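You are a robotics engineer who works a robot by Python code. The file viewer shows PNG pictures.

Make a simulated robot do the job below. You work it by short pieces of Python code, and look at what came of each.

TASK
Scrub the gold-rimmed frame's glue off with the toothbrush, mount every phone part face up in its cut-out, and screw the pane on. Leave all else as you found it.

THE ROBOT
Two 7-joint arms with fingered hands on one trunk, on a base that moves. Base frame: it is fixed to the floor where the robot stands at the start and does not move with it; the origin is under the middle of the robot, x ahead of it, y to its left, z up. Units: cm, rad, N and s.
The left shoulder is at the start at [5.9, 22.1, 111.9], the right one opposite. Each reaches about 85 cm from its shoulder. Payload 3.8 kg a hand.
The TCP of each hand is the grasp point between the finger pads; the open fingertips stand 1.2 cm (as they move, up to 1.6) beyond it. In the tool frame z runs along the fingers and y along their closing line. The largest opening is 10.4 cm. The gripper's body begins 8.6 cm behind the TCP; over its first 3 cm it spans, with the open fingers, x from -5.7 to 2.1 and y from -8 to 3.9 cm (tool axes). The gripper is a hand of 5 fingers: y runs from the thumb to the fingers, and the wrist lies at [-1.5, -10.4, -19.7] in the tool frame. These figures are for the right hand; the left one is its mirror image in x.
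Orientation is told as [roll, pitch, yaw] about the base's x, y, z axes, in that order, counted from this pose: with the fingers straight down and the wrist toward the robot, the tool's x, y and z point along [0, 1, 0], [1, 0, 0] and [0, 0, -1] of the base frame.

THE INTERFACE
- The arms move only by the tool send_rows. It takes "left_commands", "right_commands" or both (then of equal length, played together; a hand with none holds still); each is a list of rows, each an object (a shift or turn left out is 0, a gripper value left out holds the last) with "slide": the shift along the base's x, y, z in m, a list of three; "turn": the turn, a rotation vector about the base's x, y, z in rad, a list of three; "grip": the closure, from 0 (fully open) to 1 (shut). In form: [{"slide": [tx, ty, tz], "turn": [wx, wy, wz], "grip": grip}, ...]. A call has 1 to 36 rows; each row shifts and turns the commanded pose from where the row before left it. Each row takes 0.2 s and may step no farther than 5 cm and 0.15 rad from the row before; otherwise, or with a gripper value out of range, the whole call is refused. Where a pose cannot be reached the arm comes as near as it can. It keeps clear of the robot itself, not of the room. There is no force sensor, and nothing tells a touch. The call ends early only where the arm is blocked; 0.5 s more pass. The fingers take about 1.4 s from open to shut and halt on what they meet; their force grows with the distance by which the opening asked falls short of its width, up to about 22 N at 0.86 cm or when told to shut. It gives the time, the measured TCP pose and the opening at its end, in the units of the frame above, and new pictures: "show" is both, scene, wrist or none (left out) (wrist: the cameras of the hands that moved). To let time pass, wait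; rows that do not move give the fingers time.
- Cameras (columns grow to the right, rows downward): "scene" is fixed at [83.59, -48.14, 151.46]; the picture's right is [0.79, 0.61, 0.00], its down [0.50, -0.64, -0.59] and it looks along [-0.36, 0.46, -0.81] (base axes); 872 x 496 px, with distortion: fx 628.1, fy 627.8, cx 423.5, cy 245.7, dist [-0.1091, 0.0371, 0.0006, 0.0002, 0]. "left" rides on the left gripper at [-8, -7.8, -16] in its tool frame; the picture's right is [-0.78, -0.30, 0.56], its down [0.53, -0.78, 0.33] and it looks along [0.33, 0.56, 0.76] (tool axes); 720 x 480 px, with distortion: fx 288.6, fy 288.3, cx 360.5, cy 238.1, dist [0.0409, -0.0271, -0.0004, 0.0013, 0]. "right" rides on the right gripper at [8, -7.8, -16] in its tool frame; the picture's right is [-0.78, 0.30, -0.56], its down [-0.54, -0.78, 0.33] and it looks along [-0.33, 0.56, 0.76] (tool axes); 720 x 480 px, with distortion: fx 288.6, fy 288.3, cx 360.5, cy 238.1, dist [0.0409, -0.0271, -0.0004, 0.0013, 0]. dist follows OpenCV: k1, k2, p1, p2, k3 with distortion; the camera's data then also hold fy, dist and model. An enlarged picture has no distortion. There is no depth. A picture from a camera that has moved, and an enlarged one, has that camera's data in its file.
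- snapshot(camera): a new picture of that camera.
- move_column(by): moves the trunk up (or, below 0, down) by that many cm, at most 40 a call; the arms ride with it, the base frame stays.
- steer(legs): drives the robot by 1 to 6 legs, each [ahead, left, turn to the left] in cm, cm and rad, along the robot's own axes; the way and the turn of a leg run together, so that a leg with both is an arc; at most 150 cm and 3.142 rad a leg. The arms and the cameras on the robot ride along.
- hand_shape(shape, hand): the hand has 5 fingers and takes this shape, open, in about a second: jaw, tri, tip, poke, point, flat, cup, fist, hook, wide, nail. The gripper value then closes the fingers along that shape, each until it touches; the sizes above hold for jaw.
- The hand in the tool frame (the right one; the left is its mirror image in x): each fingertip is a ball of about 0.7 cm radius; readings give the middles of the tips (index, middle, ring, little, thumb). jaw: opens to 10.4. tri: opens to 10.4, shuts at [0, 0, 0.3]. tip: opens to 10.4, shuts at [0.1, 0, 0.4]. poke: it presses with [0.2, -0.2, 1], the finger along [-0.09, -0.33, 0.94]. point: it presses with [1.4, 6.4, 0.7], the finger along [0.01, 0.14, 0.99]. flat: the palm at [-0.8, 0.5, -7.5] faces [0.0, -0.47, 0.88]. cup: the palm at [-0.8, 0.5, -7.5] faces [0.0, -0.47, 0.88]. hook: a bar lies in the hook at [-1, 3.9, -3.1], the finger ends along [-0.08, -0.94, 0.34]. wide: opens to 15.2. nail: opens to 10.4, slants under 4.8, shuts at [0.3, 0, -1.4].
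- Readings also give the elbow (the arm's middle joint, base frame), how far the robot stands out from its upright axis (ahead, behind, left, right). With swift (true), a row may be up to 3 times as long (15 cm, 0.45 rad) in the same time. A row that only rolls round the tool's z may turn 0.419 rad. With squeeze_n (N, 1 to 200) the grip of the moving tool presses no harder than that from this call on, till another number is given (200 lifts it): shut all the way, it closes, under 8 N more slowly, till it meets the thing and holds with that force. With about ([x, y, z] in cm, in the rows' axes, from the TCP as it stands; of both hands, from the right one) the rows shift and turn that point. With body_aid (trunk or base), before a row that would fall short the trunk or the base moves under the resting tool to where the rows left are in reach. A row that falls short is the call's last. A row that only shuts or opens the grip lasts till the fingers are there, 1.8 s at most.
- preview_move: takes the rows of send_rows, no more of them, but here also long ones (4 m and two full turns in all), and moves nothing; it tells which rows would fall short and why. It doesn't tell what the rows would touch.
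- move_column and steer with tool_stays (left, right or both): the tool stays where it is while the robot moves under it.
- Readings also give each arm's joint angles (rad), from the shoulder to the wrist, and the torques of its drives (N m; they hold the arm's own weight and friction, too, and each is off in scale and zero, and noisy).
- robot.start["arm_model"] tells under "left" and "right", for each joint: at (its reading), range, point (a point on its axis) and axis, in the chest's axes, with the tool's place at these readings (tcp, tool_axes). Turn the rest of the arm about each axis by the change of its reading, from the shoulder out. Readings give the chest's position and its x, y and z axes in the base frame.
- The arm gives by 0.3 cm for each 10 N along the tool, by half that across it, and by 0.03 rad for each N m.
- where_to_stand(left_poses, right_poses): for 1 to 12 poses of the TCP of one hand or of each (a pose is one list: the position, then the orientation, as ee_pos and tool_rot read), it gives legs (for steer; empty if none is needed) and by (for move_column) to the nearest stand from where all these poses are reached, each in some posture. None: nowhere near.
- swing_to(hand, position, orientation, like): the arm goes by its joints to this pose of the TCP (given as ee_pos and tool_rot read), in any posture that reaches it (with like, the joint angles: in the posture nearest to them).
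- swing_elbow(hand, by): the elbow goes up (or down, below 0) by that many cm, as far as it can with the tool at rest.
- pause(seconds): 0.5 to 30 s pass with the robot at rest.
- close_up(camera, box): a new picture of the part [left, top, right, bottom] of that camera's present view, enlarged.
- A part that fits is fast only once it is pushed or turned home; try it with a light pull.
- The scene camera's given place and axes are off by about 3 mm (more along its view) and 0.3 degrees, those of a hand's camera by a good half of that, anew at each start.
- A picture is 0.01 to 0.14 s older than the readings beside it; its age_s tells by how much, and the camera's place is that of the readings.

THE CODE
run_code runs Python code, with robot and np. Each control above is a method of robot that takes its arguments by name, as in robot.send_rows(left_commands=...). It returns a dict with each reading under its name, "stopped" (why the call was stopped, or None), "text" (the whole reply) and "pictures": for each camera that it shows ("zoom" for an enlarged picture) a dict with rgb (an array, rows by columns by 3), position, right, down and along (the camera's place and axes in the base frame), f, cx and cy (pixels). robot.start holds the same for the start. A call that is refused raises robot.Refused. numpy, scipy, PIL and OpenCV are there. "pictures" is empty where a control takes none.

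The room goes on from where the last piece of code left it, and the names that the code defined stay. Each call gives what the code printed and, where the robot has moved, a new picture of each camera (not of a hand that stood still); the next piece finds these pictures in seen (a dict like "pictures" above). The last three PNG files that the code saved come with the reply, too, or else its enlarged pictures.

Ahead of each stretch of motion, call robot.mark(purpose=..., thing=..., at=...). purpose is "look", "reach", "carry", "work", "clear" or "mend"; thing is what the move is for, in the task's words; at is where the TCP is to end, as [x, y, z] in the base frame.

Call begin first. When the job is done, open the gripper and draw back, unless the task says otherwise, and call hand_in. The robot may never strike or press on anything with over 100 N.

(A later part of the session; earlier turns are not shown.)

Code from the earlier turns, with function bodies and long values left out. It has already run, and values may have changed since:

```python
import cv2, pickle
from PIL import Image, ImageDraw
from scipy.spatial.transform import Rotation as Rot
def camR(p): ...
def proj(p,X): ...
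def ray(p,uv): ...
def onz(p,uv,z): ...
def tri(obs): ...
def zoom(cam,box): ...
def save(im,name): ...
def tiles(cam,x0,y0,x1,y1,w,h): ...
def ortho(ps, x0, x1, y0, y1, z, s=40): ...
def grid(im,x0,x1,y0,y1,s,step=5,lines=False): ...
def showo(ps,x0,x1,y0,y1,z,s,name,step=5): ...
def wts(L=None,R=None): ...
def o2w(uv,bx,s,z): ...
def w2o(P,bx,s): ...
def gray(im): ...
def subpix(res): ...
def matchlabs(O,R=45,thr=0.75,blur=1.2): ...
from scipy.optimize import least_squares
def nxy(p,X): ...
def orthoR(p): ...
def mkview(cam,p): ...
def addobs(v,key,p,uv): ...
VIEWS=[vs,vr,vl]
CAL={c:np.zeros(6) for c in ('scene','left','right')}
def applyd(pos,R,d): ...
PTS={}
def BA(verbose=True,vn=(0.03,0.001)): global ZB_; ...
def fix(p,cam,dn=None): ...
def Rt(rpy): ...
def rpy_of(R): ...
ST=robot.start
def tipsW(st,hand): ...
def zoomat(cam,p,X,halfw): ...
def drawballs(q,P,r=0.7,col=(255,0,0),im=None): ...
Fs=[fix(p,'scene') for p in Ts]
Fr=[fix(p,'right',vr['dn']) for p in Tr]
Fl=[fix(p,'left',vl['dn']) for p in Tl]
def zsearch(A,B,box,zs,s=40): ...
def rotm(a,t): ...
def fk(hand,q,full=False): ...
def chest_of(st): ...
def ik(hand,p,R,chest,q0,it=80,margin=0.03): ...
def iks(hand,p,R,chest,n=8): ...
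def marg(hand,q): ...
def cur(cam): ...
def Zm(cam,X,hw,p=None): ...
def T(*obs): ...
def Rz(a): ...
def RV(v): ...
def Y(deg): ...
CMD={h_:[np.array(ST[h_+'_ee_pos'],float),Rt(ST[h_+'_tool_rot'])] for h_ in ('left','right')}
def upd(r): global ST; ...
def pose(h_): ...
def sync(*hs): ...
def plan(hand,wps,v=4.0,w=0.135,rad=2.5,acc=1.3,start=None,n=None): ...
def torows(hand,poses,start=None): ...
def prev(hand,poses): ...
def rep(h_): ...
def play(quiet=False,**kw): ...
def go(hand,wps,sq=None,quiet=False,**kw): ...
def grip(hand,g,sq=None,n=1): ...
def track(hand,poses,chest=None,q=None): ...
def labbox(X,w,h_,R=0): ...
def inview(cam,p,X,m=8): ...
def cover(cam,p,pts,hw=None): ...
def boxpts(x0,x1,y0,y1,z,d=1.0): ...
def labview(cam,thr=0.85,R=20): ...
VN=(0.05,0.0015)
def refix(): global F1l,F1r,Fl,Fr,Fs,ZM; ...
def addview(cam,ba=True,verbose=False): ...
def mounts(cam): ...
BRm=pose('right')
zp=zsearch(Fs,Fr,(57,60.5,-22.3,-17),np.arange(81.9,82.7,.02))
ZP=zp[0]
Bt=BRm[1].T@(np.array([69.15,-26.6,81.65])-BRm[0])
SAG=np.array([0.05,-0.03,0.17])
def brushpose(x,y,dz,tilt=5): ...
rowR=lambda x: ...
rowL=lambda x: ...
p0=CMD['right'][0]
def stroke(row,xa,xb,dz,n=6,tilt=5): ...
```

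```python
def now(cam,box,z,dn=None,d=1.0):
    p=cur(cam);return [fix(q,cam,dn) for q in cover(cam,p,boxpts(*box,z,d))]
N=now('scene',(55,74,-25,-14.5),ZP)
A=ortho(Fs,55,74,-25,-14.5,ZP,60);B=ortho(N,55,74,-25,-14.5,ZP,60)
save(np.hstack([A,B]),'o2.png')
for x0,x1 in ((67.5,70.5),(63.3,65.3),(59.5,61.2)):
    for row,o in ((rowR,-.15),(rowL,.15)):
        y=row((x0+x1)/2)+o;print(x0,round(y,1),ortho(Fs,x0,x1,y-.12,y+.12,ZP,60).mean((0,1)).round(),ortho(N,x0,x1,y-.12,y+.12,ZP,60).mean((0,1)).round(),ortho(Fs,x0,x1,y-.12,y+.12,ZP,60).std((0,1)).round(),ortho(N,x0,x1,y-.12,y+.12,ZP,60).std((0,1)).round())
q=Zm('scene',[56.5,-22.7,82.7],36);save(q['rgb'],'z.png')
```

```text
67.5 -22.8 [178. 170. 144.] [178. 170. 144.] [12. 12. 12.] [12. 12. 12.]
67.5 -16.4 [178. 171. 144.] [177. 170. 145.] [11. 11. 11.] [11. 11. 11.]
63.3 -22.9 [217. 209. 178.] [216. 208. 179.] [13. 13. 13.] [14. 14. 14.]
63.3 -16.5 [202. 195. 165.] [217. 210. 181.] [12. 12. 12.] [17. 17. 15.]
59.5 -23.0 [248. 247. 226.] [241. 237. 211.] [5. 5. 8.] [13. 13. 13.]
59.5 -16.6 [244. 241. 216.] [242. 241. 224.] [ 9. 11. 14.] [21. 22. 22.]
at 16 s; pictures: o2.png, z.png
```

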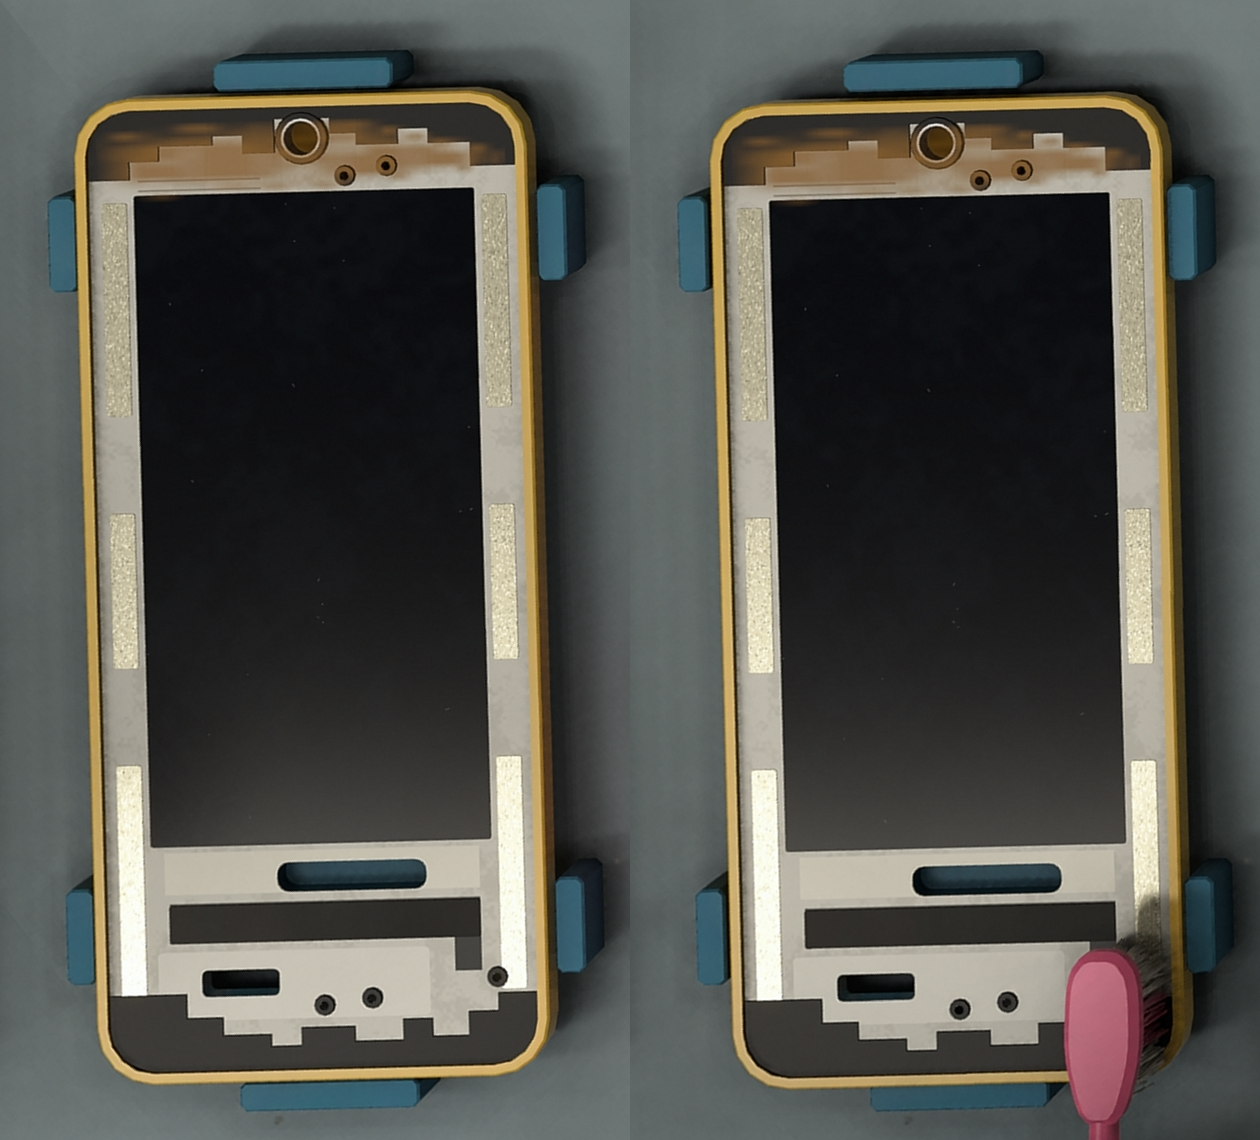

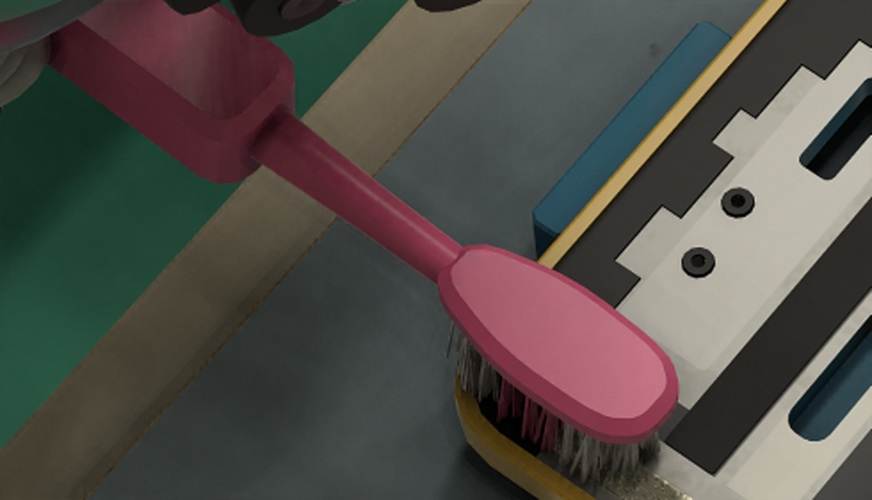

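```python
import os,glob
print(os.getcwd(),sorted(glob.glob('*343*')+glob.glob('*354*')))
I=Image.open(glob.glob('*343_zoom.png')[0]);print(I.info)
I2=Image.open(glob.glob('*354_zoom.png')[0]);print(I2.info)
print(ST['right_joint torques'],ST['right_fingertips'])
```

```text
/workdir/runs/start0 []
Traceback (most recent call last):
  File "code27", line 4, in <module>
    I=Image.open(glob.glob('*343_zoom.png')[0]);print(I.info)
                 ~~~~~~~~~~~~~~~~~~~~~~~~~~^^^
IndexError: list index out of range
at 16 s; pictures: none, as the robot has not moved
```

```python
print(os.listdir('.'))
print(ST['right_joint torques'],ST['right_fingertips'])
def toolcam(q,hand):
    # picture with its camera expressed in the tool frame (mean mount)
    ms=mounts(hand);o=dict(q);o['position']=np.mean([m[0] for m in ms],0)
    o['right'],o['down'],o['along']=Rot.from_matrix([m[1] for m in ms]).mean().as_matrix();return o
q=toolcam(zoom('right',[250,200,470,380]),'right')
def tobrush(X): return (np.array(X)-BRm[0])@BRm[1]
pts=[[57.0,-26.85+.35,83.14],[57.0,-26.85-.35,83.14],[57.0,-26.85-.65,82.85],[57.0,-26.85-.65,82.15],[70.45,-26.6,82.8],[70.0,-27.1,82.7],[60,-26.8-.65,82.85],[60,-26.8-.65,82.15],[60,-26.8-.4,83.14],[60,-26.8+.4,83.14]]
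im=q['rgb'].copy()
for u in proj(q,tobrush(pts)): cv2.circle(im,tuple(int(x) for x in u),2,(0,255,0),-1)
save(im,'z.png')
```

```text
['now.json', '.link', 'r.png', '.new', 'tips.png', '.mark', 'start.pkl', '.shown', 'z.png', 'o_s.png', 'printed.txt', 'o_r.png', 'o2.png', 'pics', 'o_l.png', 'o.png', 'x.png']
[9.02, 4.96, 9.6, 1.88, 0.86, 0.39, -0.04] [[0.9, 0.99, 0.42], [-0.81, 0.97, 0.44], [-2.5, -0.42, -6.65], [-3.66, -0.54, -6.99], [-0.02, -1.06, 0.17]]
at 16 s; pictures: z.png
```

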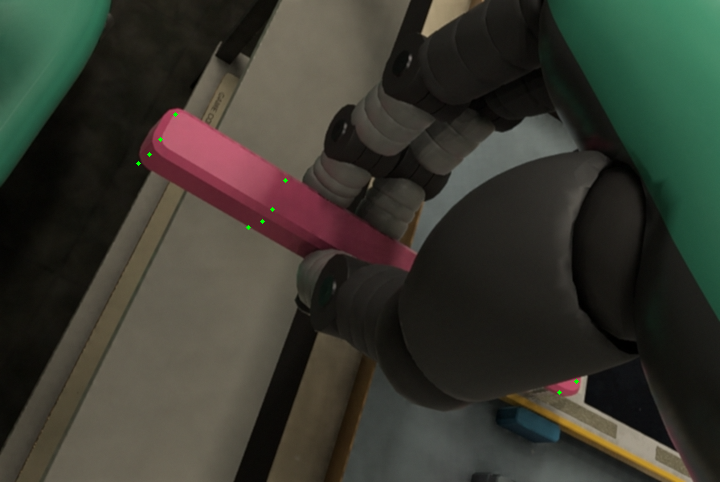

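```python
robot.mark(purpose='work',thing="frame's glue",at=brushpose(57,rowR(57),0)[0].tolist())
first=[brushpose(x,rowR(x),-0.2-0.35*min(1,(i+1)/2),5+3*min(1,(i+1)/2))+(1.,) for i,x in enumerate(57+13.2*(1-np.cos(np.pi*np.arange(1,8)/7))/2)]
play(right=first+stroke(rowR,70.2,57,-0.55,7,8)+stroke(rowR,57,70.2,-0.55,7,8)+stroke(rowR,70.2,57,-0.55,7,8))
def gluecheck():
    N=now('scene',(55,74,-25,-14.5),ZP)
    A=ortho(Fs,55,74,-25,-14.5,ZP,50);B=ortho(N,55,74,-25,-14.5,ZP,50)
    save(np.hstack([A,B]),'o2.png')
    print(ST['right_joint torques'],ST['right_fingertips'])
    q=toolcam(zoom('right',[250,200,470,380]),'right');im=q['rgb'].copy()
    for u in proj(q,tobrush(BP)): cv2.circle(im,tuple(int(x) for x in u),2,(0,255,0),-1)
    save(im,'z.png')
BP=pts
gluecheck()
```

```text
right t 21.6 pos [ 50.29 -22.9   84.05] err [-0.08  0.17 -0.07] [-0.003  0.     0.001] open 0.67 q [ 0.48  1.31 -0.47  2.09  1.9  -1.32 -1.01] elb [26.43, -50.03, 104.77]
[8.82, 4.94, 9.75, 2.31, 0.89, 0.36, -0.04] [[0.9, 0.99, 0.42], [-0.81, 0.97, 0.44], [-2.5, -0.42, -6.65], [-3.66, -0.54, -6.99], [0.01, -1.18, 0.31]]
at 22 s; pictures: scene, o2.png, z.png
```

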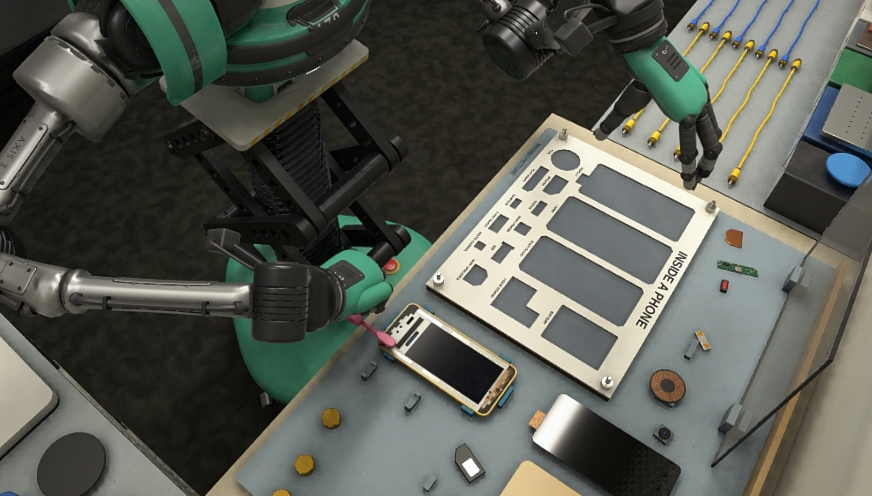

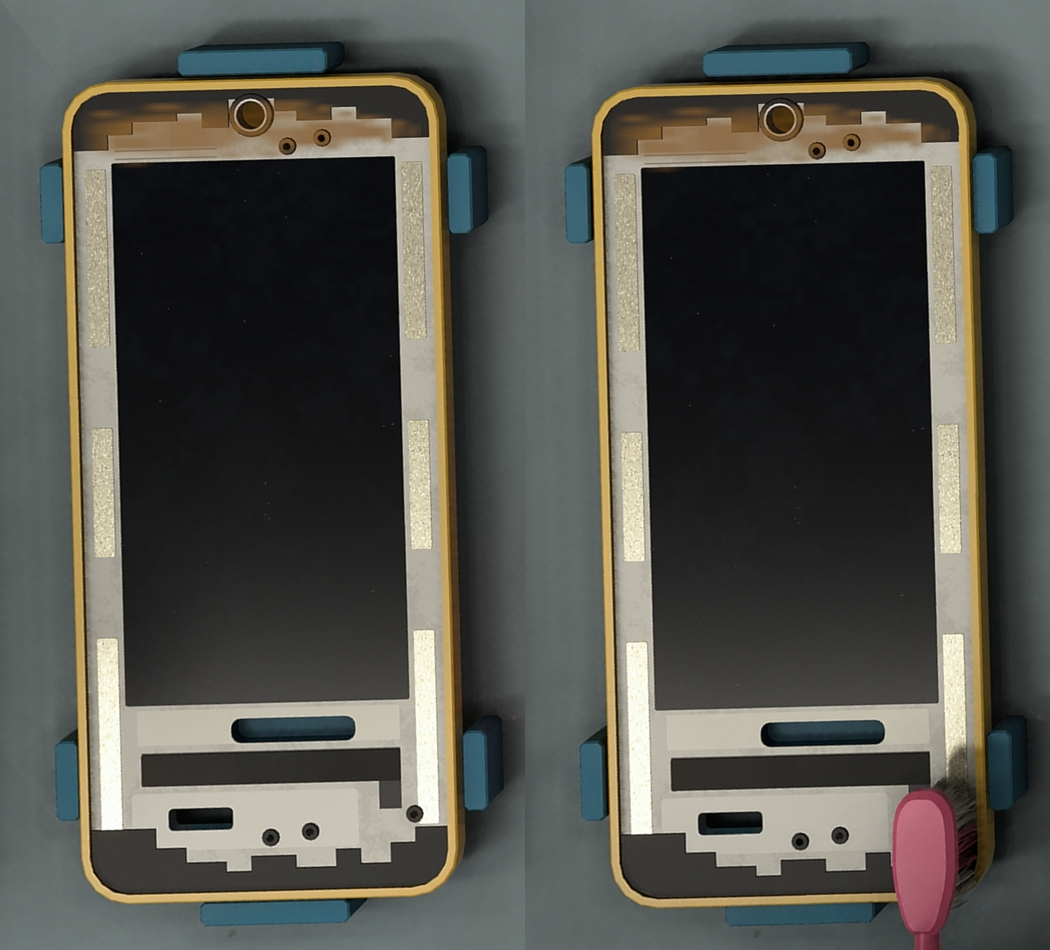

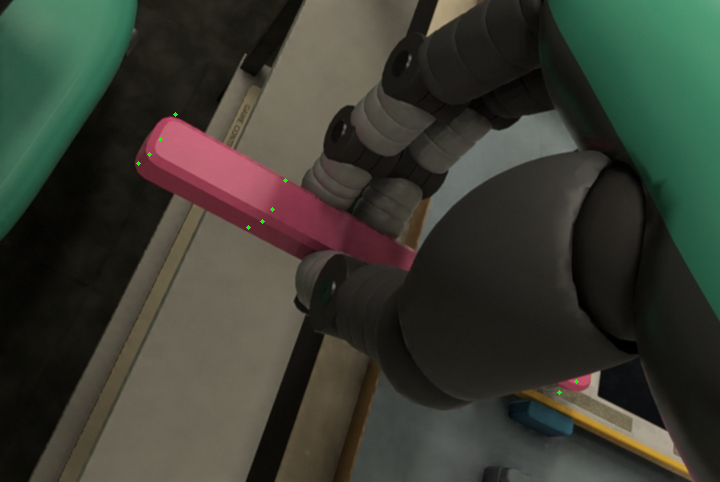

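```python
N=now('scene',(55,74,-25,-14.5),ZP)
A=ortho(Fs,59,72,-23.8,-22,ZP,110);B=ortho(N,58.92,71.92,-23.88,-22.08,ZP,110)
A2=ortho(Fs,59,72,-17.4,-15.6,ZP,110);B2=ortho(N,58.92,71.92,-17.48,-15.68,ZP,110)
save(np.rot90(np.hstack([A,B,A2,B2])),'o2.png')
q=zoom('right',[390,320,480,380]);save(q['rgb'],'z.png')
q=Zm('scene',[57.3,-22.9,82.5],24);save(q['rgb'],'z2.png')
```

```text
at 22 s; pictures: o2.png, z.png, z2.png
```

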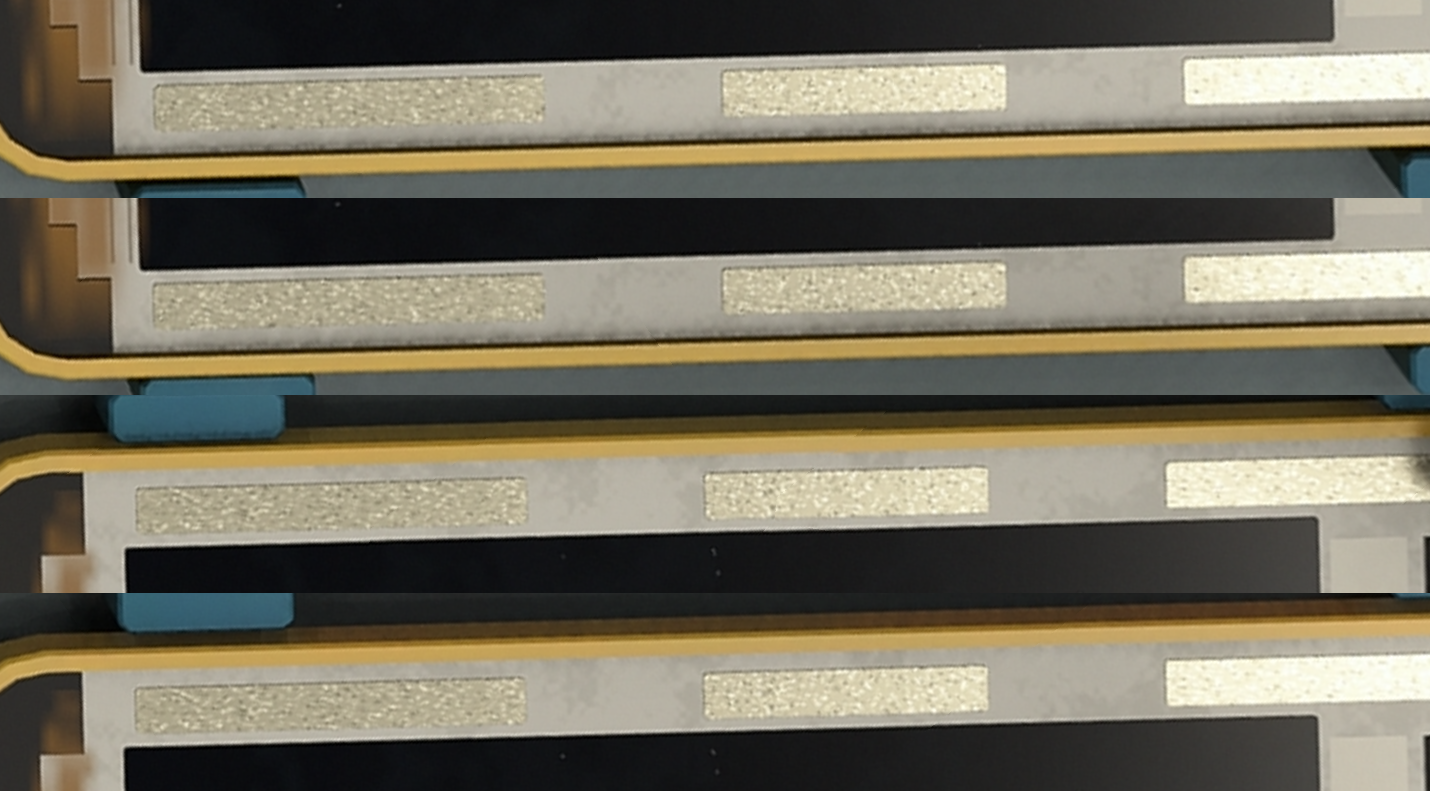

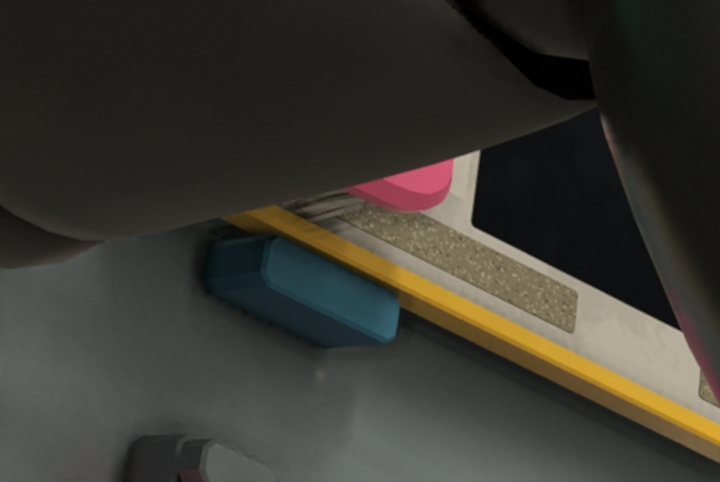

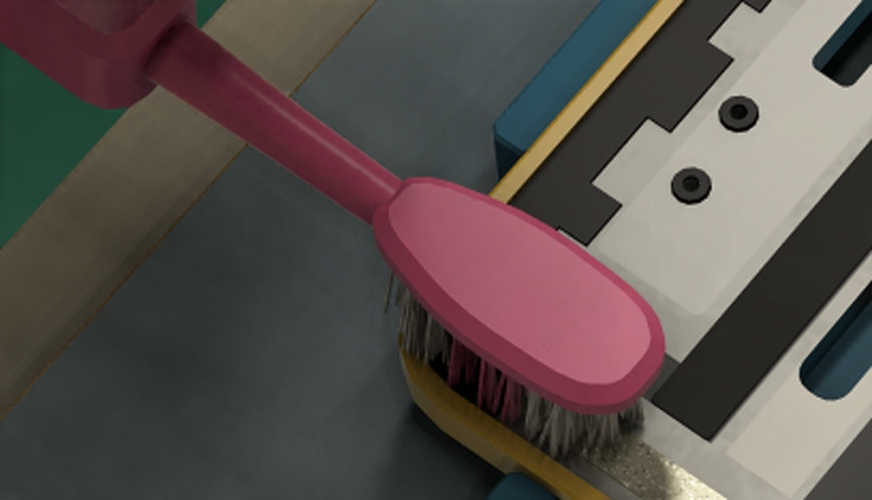

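```python
def bpose(x,y,z,tilt):
    R=Rz(np.radians(1.3))@RV([0,np.radians(tilt),0])@Y(90)
    return (np.array([x-6.8,y-0.26,z+0.1]),R,1.)
robot.mark(purpose='work',thing="frame's glue",at=bpose(57,-23,83.7,10)[0].tolist())
ps=[];n=30
for i in range(1,n+1):
    ph=2*np.pi*i/6;x=58.9-2.0*np.cos(ph);y=rowR(x)-0.1+0.15*np.sin(ph)
    ps.append(bpose(x,y,84.0-0.3*min(1,i/4),8+3*i/n))
play(right=ps);gluecheck()
```

```text
right t 28.0 pos [ 50.48 -23.13  83.72] err [ 0.38  0.16 -0.08] [-0.006  0.002  0.001] open 0.71 q [ 0.49  1.26 -0.47  2.05  1.88 -1.39 -0.99] elb [27.16, -49.5, 103.42]
[7.7, 5.16, 8.34, 2.73, 1.36, -0.98, 0.31] [[0.75, 0.96, 0.4], [-0.78, 0.99, 0.33], [-2.5, -0.42, -6.65], [-3.66, -0.54, -6.99], [0.01, -1.18, 0.31]]
at 28 s; pictures: scene, right, o2.png, z.png
```

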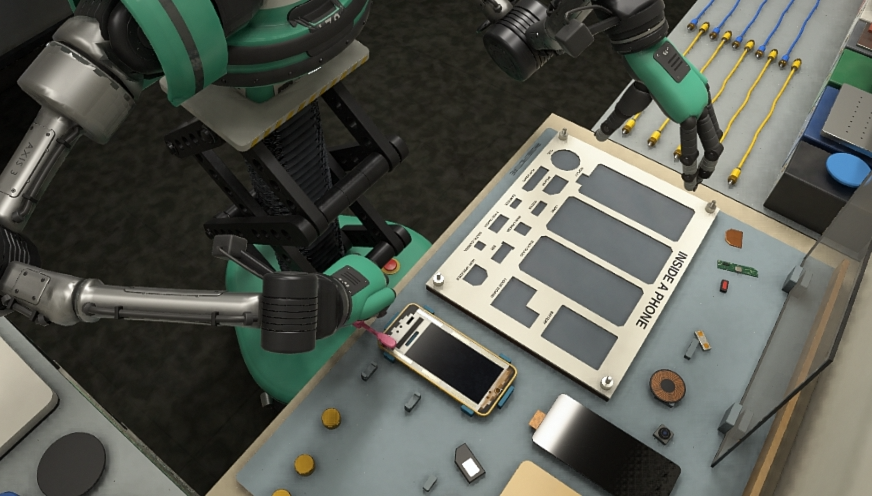

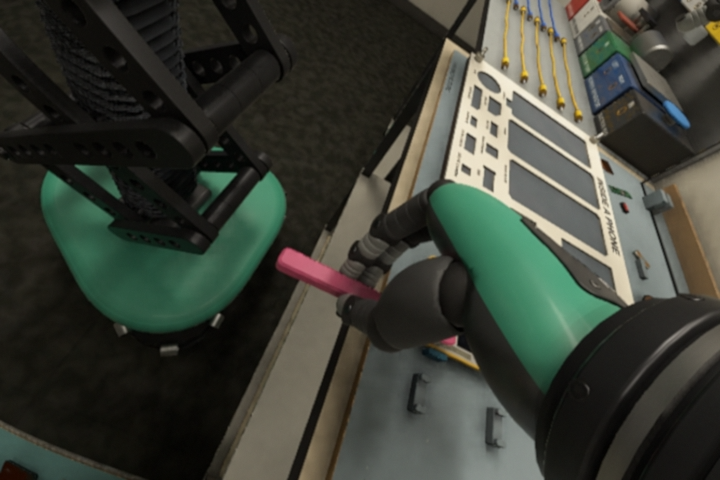

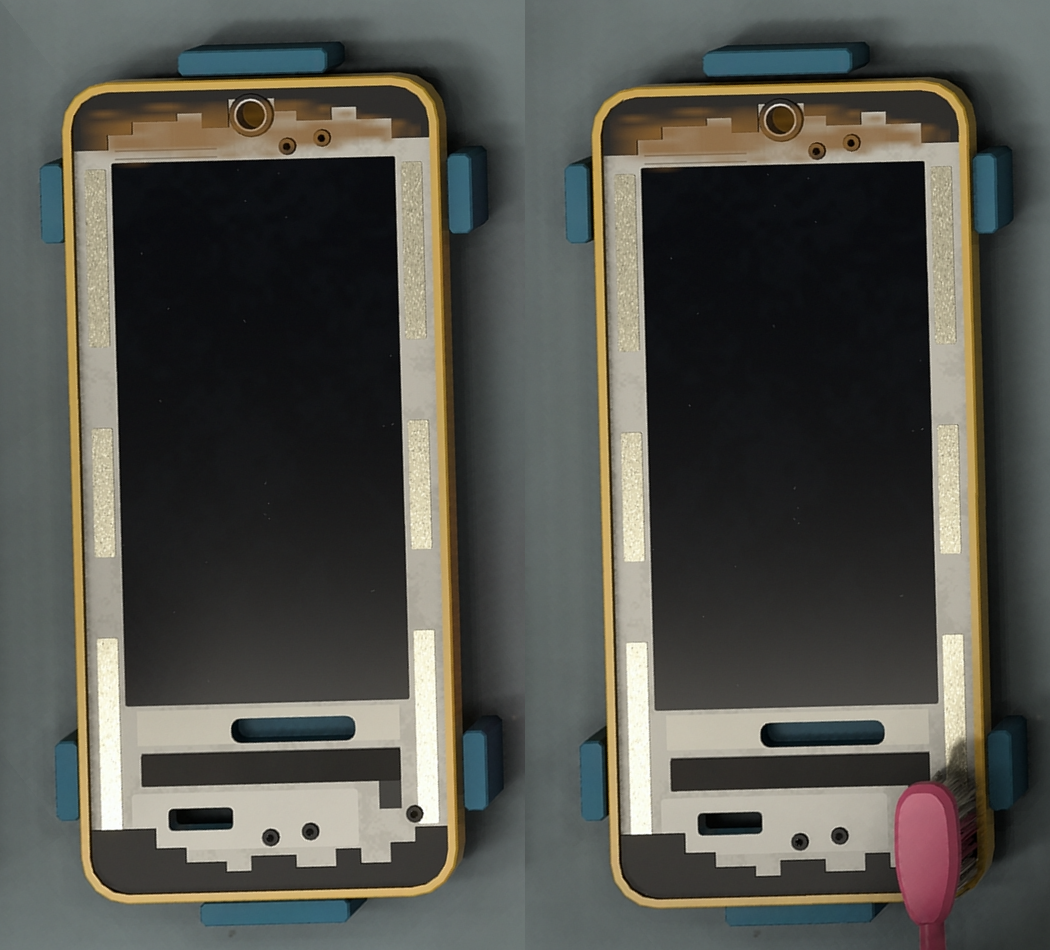

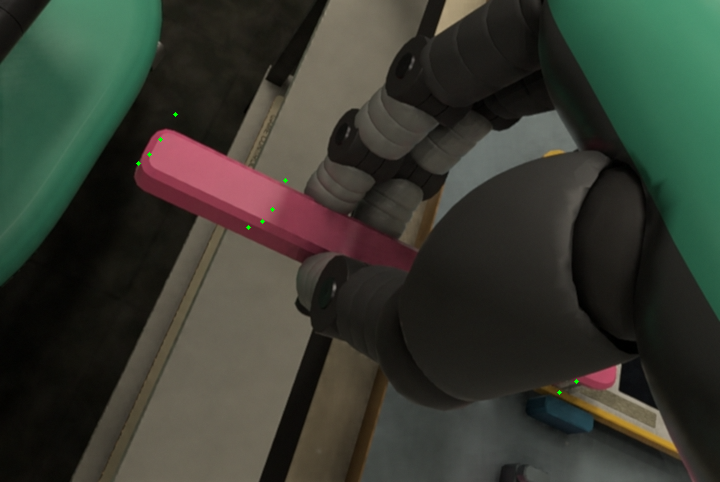

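```python
N=now('scene',(55,74,-25,-14.5),ZP)
A=ortho(Fs,69.8,73,-24,-15.3,ZP,130);B=ortho(N,69.72,72.92,-24.08,-15.38,ZP,130)
D=np.clip(128+3*(B.astype(int)-A.astype(int)),0,255)
save(np.vstack([A,B,D]),'o2.png')
A=ortho(F1r,69.8,73,-24,-15.3,ZP,130);B=ortho(Fl,69.8,73,-24,-15.3,ZP,130)
save(np.vstack([grid(A,69.8,73,-24,-15.3,130,1),B]),'z.png')
```

```text
Traceback (most recent call last):
  File "code32", line 4, in <module>
    D=np.clip(128+3*(B.astype(int)-A.astype(int)),0,255)
                     ~~~~~~~~~~~~~^~~~~~~~~~~~~~
ValueError: operands could not be broadcast together with shapes (416,1130,3) (416,1131,3)
at 28 s; pictures: 430_zoom.png, 431_zoom.png, 432_zoom.png
```

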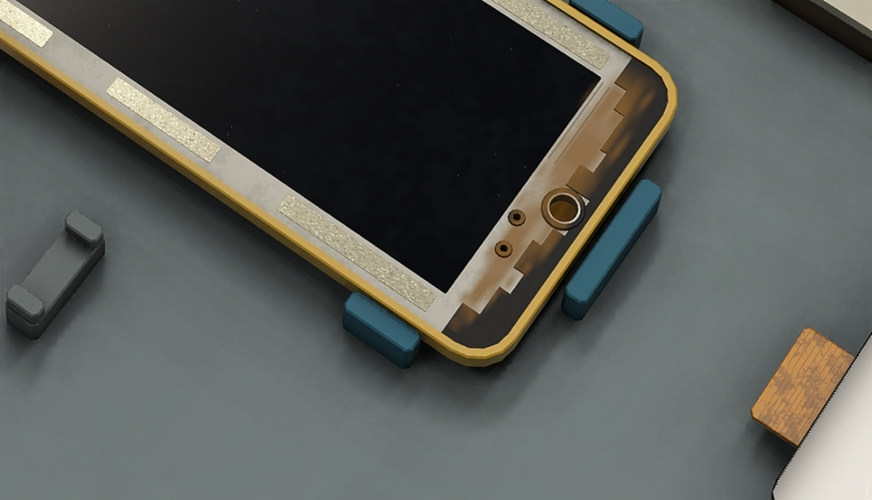

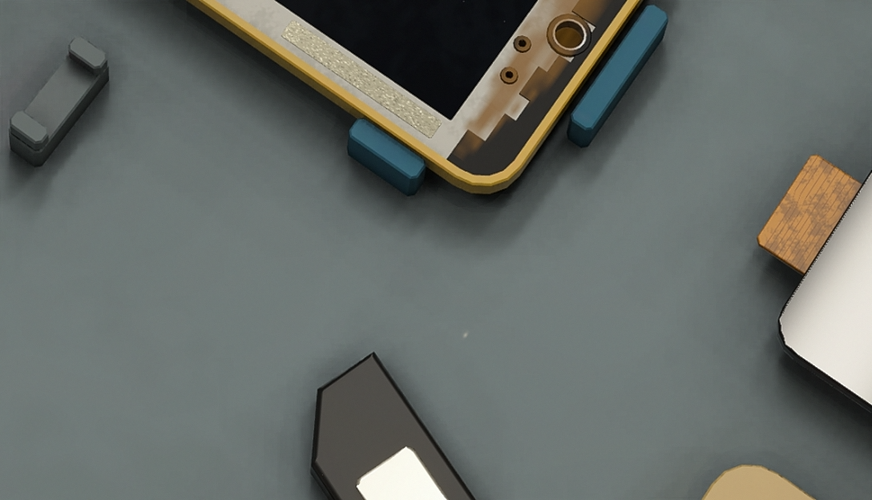

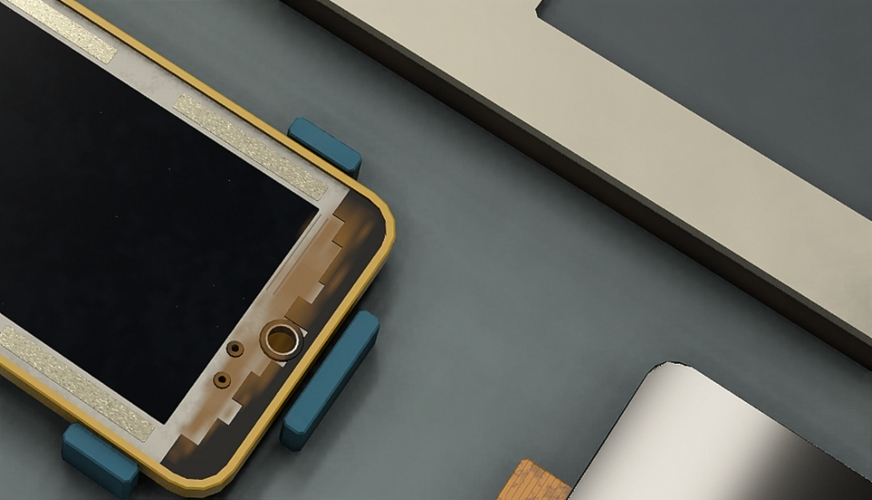

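```python
A=ortho(Fs,69.8,73,-24,-15.3,ZP,130)[:410,:1125];B=ortho(N,69.72,72.92,-24.08,-15.38,ZP,130)[:410,:1125]
D=np.clip(128+3*(B.astype(int)-A.astype(int)),0,255)
save(np.vstack([A,B,D]),'o2.png')
A=ortho(F1r,69.8,73,-24,-15.3,ZP,130);B=ortho(Fl,69.8,73,-24,-15.3,ZP,130)
save(np.vstack([grid(A,69.8,73,-24,-15.3,130,1),B]),'z.png')
```

```text
at 28 s; pictures: o2.png, z.png
```

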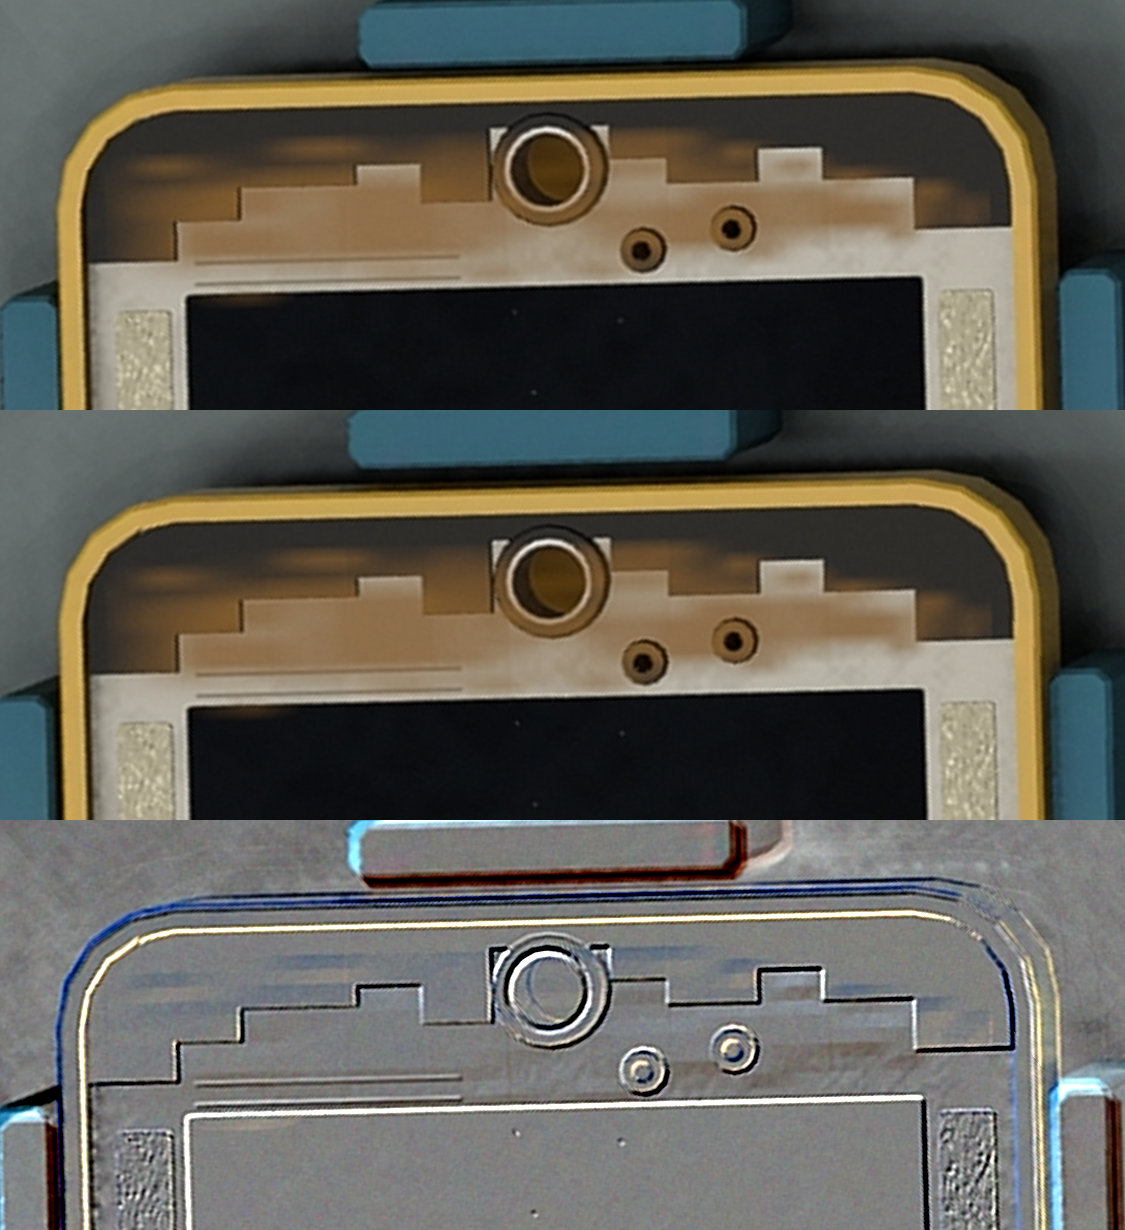

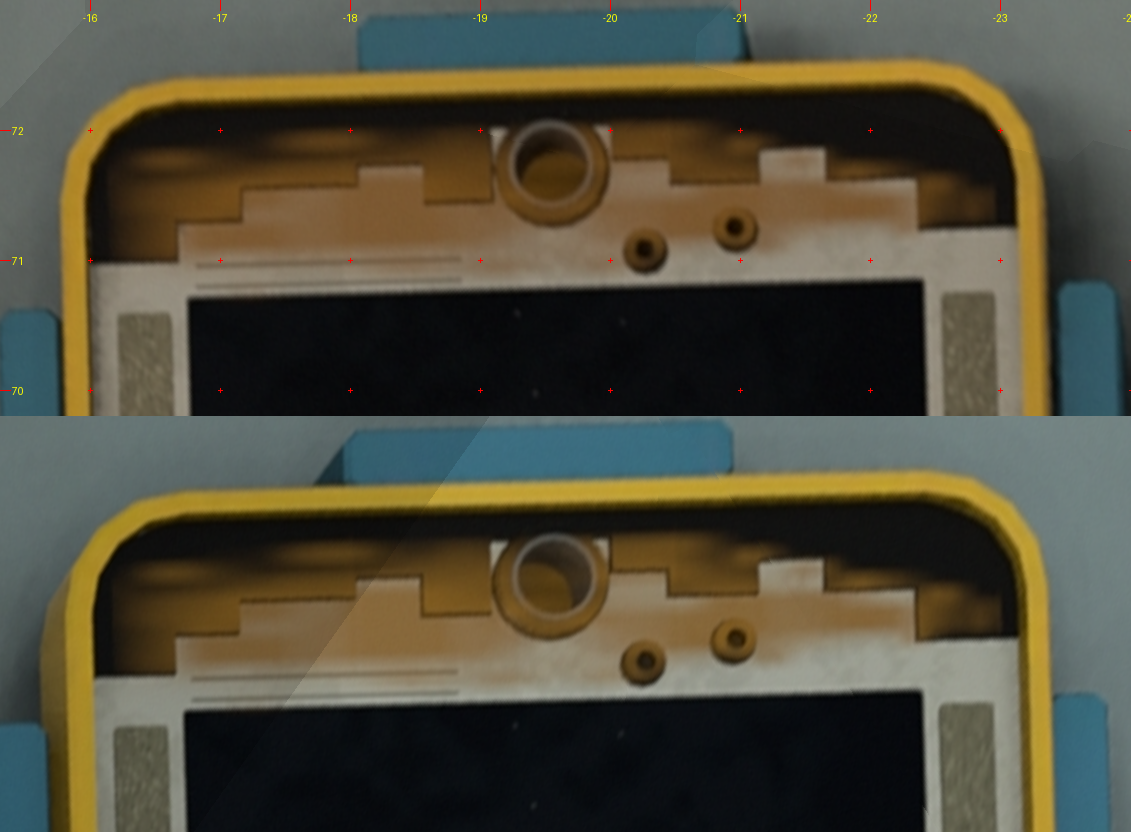

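```python
def gp(yh,dx=0,z=83.95,tilt=13.5):
    R=Rz(np.radians(1.3))@RV([0,np.radians(tilt),0])@Y(90)
    return (np.array([64.08-(yh+17)*0.023+dx,yh-0.28,z+0.13]),R,1.)
robot.mark(purpose='work',thing="frame's glue",at=gp(-22.4)[0].tolist())
p0=CMD['right'][0]
ps=plan('right',[(p0+[0.6,0,1.3],None,1,1.5),gp(-22.3,-0.4,85.0)+(3.5,),gp(-22.3,-0.2)+(0.7,)],rad=1.0)
def sweep(ya,yb,n=5,**k): return [gp(y,**k) for y in ya+(yb-ya)*(1-np.cos(np.pi*np.arange(1,n+1)/n))/2]
ps+=sweep(-22.3,-16.7)+sweep(-16.7,-22.45)+sweep(-22.45,-16.7)+sweep(-16.7,-22.45)
play(right=ps)
def gluecheck():
    N=now('scene',(67,73,-24,-15.3),ZP)
    save(np.vstack([ortho(Fs,69,73,-24.3,-15.3,ZP,110),ortho(N,69,73,-24.3,-15.3,ZP,110)]),'o2.png')
    print(ST['right_joint torques'],ST['right_fingertips'])
    q=toolcam(zoom('right',[250,200,470,380]),'right');im=q['rgb'].copy()
    for u in proj(q,tobrush(BP)): cv2.circle(im,tuple(int(x) for x in u),2,(0,255,0),-1)
    save(im,'z.png')
gluecheck()
```

```text
right t 34.0 pos [ 64.21 -22.65  83.93] err [ 0.    0.08 -0.15] [ 0.    -0.001  0.001] open 0.66 q [ 0.97  0.78 -0.65  1.42  1.68 -1.71 -1.06] elb [38.87, -41.35, 98.4]
[16.15, 2.73, 9.29, 3.31, 0.85, -0.03, 0.04] [[0.98, 0.94, 0.33], [-0.91, 1.11, 0.36], [-2.5, -0.42, -6.65], [-3.66, -0.54, -6.99], [-0.12, -1.08, 0.2]]
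at 34 s; pictures: scene, right, o2.png, z.png
```

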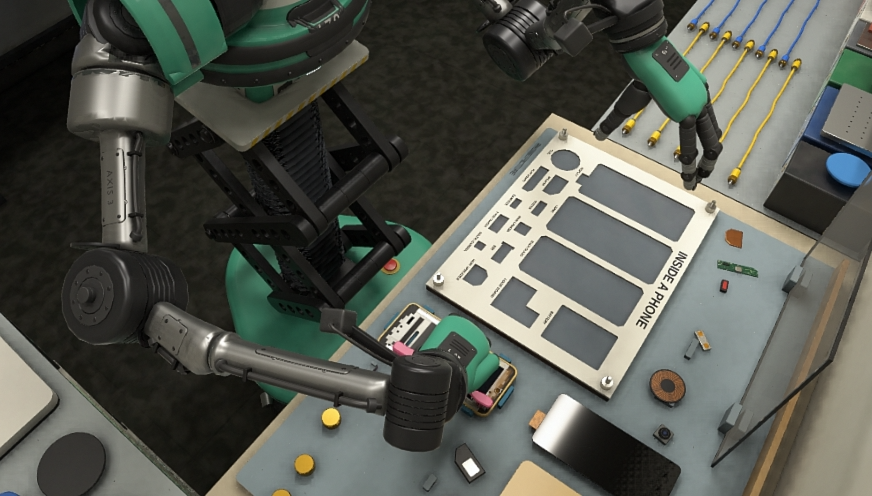

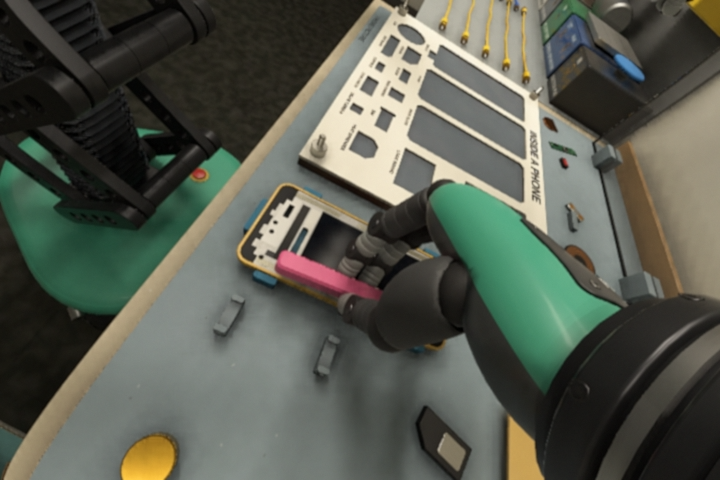

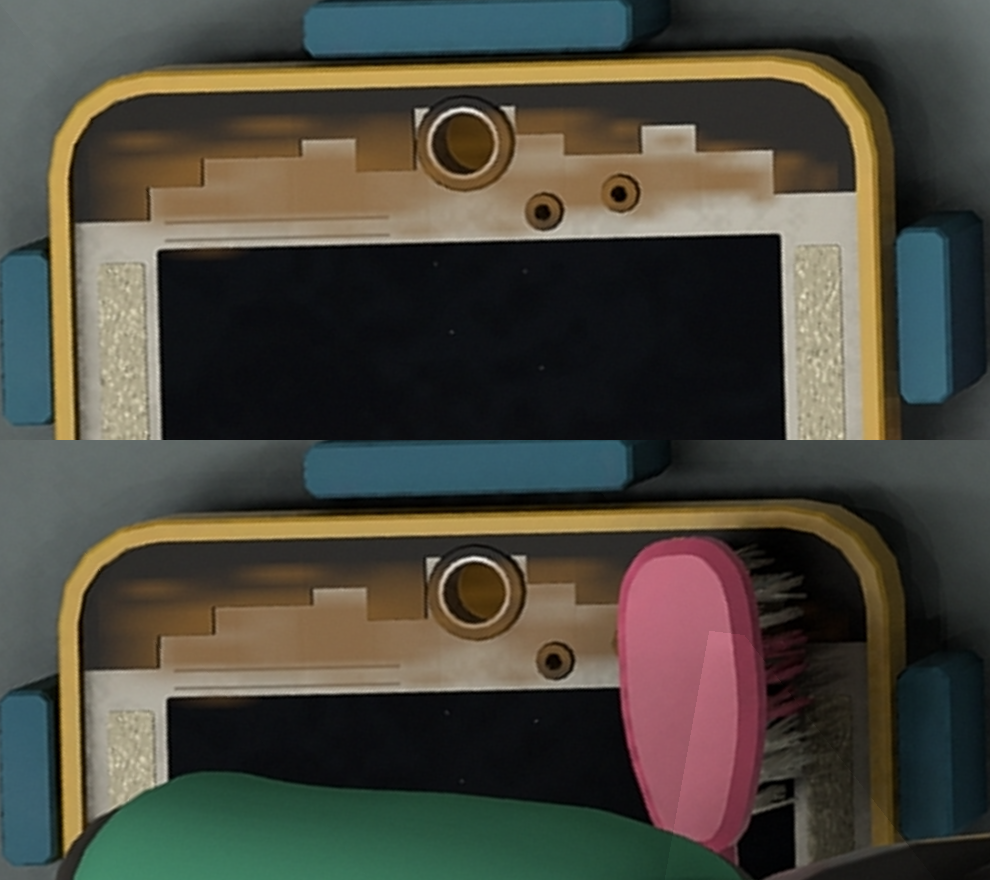

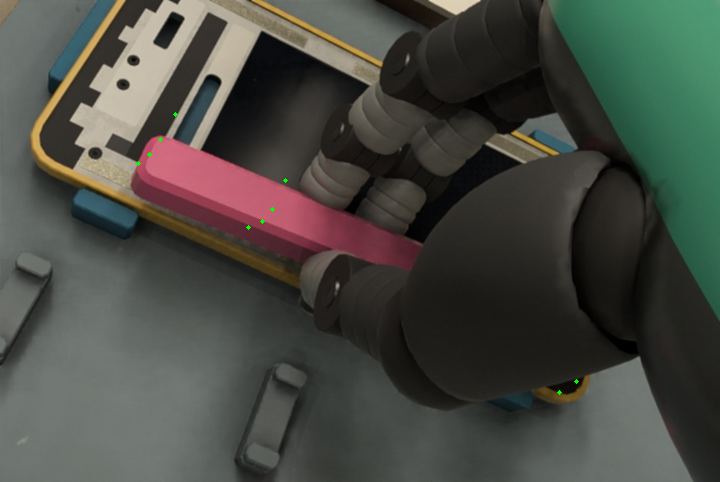

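```python
def alignN(N,box=(70.3,72.6,-21,-15.6)):
    A=gray(ortho(Fs,*box,ZP,60));B=gray(ortho(N,box[0]-.3,box[1]+.3,box[2]-.3,box[3]+.3,ZP,60))
    hp=lambda G:G-cv2.GaussianBlur(G,(0,0),4)
    x,y,m=subpix(cv2.matchTemplate(hp(B),hp(A),cv2.TM_CCOEFF_NORMED));return np.array([-(y-18)/60,-(x-18)/60])
def brown(N):
    d=alignN(N);print('shift',d.round(2))
    for x,y in ((71.3,-17.3),(71.3,-18.2),(71.15,-19.0),(71.45,-20.4),(71.42,-21.7),(71.2,-16.4),(71.7,-18.8),(71.85,-20.3),(71.85,-17.9),(70.68,-17.1),(71.4,-22.6),(70.8,-20.8)):
        a_=ortho(Fs,x-.05,x+.05,y-.12,y+.12,ZP,100).mean((0,1));b_=ortho(N,x+d[0]-.05,x+d[0]+.05,y+d[1]-.12,y+d[1]+.12,ZP,100).mean((0,1))
        print((x,y),a_.round(),b_.round(),round((a_[0]-a_[2])/a_[0],2),round((b_[0]-b_[2])/b_[0],2))
N=now('scene',(67,73,-24,-15.3),ZP);brown(N)
save(Zm('scene',[71.3,-21.5,82.5],24)['rgb'],'z.png')
```

```text
shift [-0.08 -0.09]
(71.3, -17.3) [149. 123.  91.] [140. 114.  86.] 0.39 0.39
(71.3, -18.2) [143. 111.  75.] [134. 104.  72.] 0.48 0.46
(71.15, -19.0) [148. 122.  91.] [138. 113.  86.] 0.38 0.38
(71.45, -20.4) [152. 130. 101.] [135. 114.  90.] 0.34 0.33
(71.42, -21.7) [143. 113.  78.] [176. 101. 115.] 0.45 0.34
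(71.2, -16.4) [81. 63. 43.] [77. 61. 42.] 0.47 0.45
(71.7, -18.8) [105.  77.  45.] [98. 72. 44.] 0.57 0.55
(71.85, -20.3) [109.  80.  45.] [99. 73. 44.] 0.59 0.56
(71.85, -17.9) [99. 74. 46.] [92. 70. 44.] 0.54 0.52
(70.68, -17.1) [41. 31. 22.] [34. 27. 20.] 0.46 0.41
(71.4, -22.6) [77. 61. 43.] [7. 3. 1.] 0.44 0.83
(70.8, -20.8) [40. 40. 39.] [74. 48. 52.] 0.01 0.3
at 34 s; pictures: z.png
```

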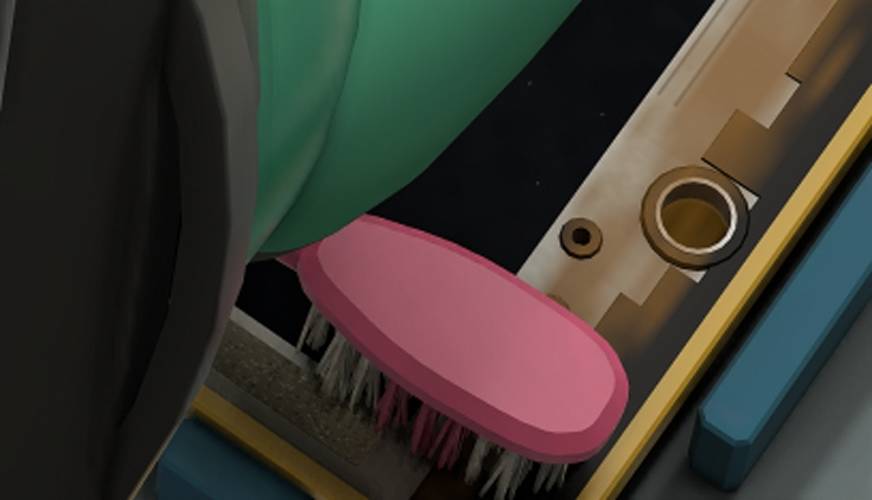

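```python
def locate(cam,vn=(0.3,0.01)):
    """true pose of a hand camera from the board labels; returns dn and the TCP pose"""
    v=labview(cam);ks=list(v['obs'])
    if len(ks)<4:
        return np.zeros(6),pose(cam)
    P=np.array([PTS[k] for k in ks]);O=np.array([v['obs'][k] for k in ks])
    def res(d):
        pos,R=applyd(v['pos'],v['R'],CAL[cam]+d);c=(P-pos)@R.T
        return np.r_[((c[:,:2]/c[:,2:]-O)*c[:,2:]/0.012).ravel(),d/np.repeat(VN,3)]
    d=least_squares(res,np.zeros(6),loss='soft_l1').x
    pos,R=applyd(v['pos'],v['R'],CAL[cam]+d);ms=mounts(cam)
    mp=np.mean([m[0] for m in ms],0);mR=Rot.from_matrix([m[1] for m in ms]).mean().as_matrix()
    Q=R.T@mR;v['dn']=d;v['tcp']=pose(cam)
    global LASTV;LASTV=v
    return d,(pos-Q@mp,Q)
d,(tp,tR)=locate('right');print(d.round(3),tp.round(2),pose('right')[0]);VIEWS.append(LASTV)
qa=fix(zoom('right',[260,235,350,295]),'right',d);qb=Zm('scene',[71,-22,83.3],30)
save(qa['rgb'],'z.png');save(qb['rgb'],'z2.png')
save(Zm('left',[71,-19,83],50)['rgb'],'o2.png')
```

```text
right 18 labels, mean off [-0.087 -0.035  0.   ] sd [0.037 0.024 0.   ]
[ 0.018  0.039 -0.095 -0.001  0.001  0.001] [ 64.13 -22.72  84.02] [ 64.21 -22.65  83.93]
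at 34 s; pictures: z.png, z2.png, o2.png
```

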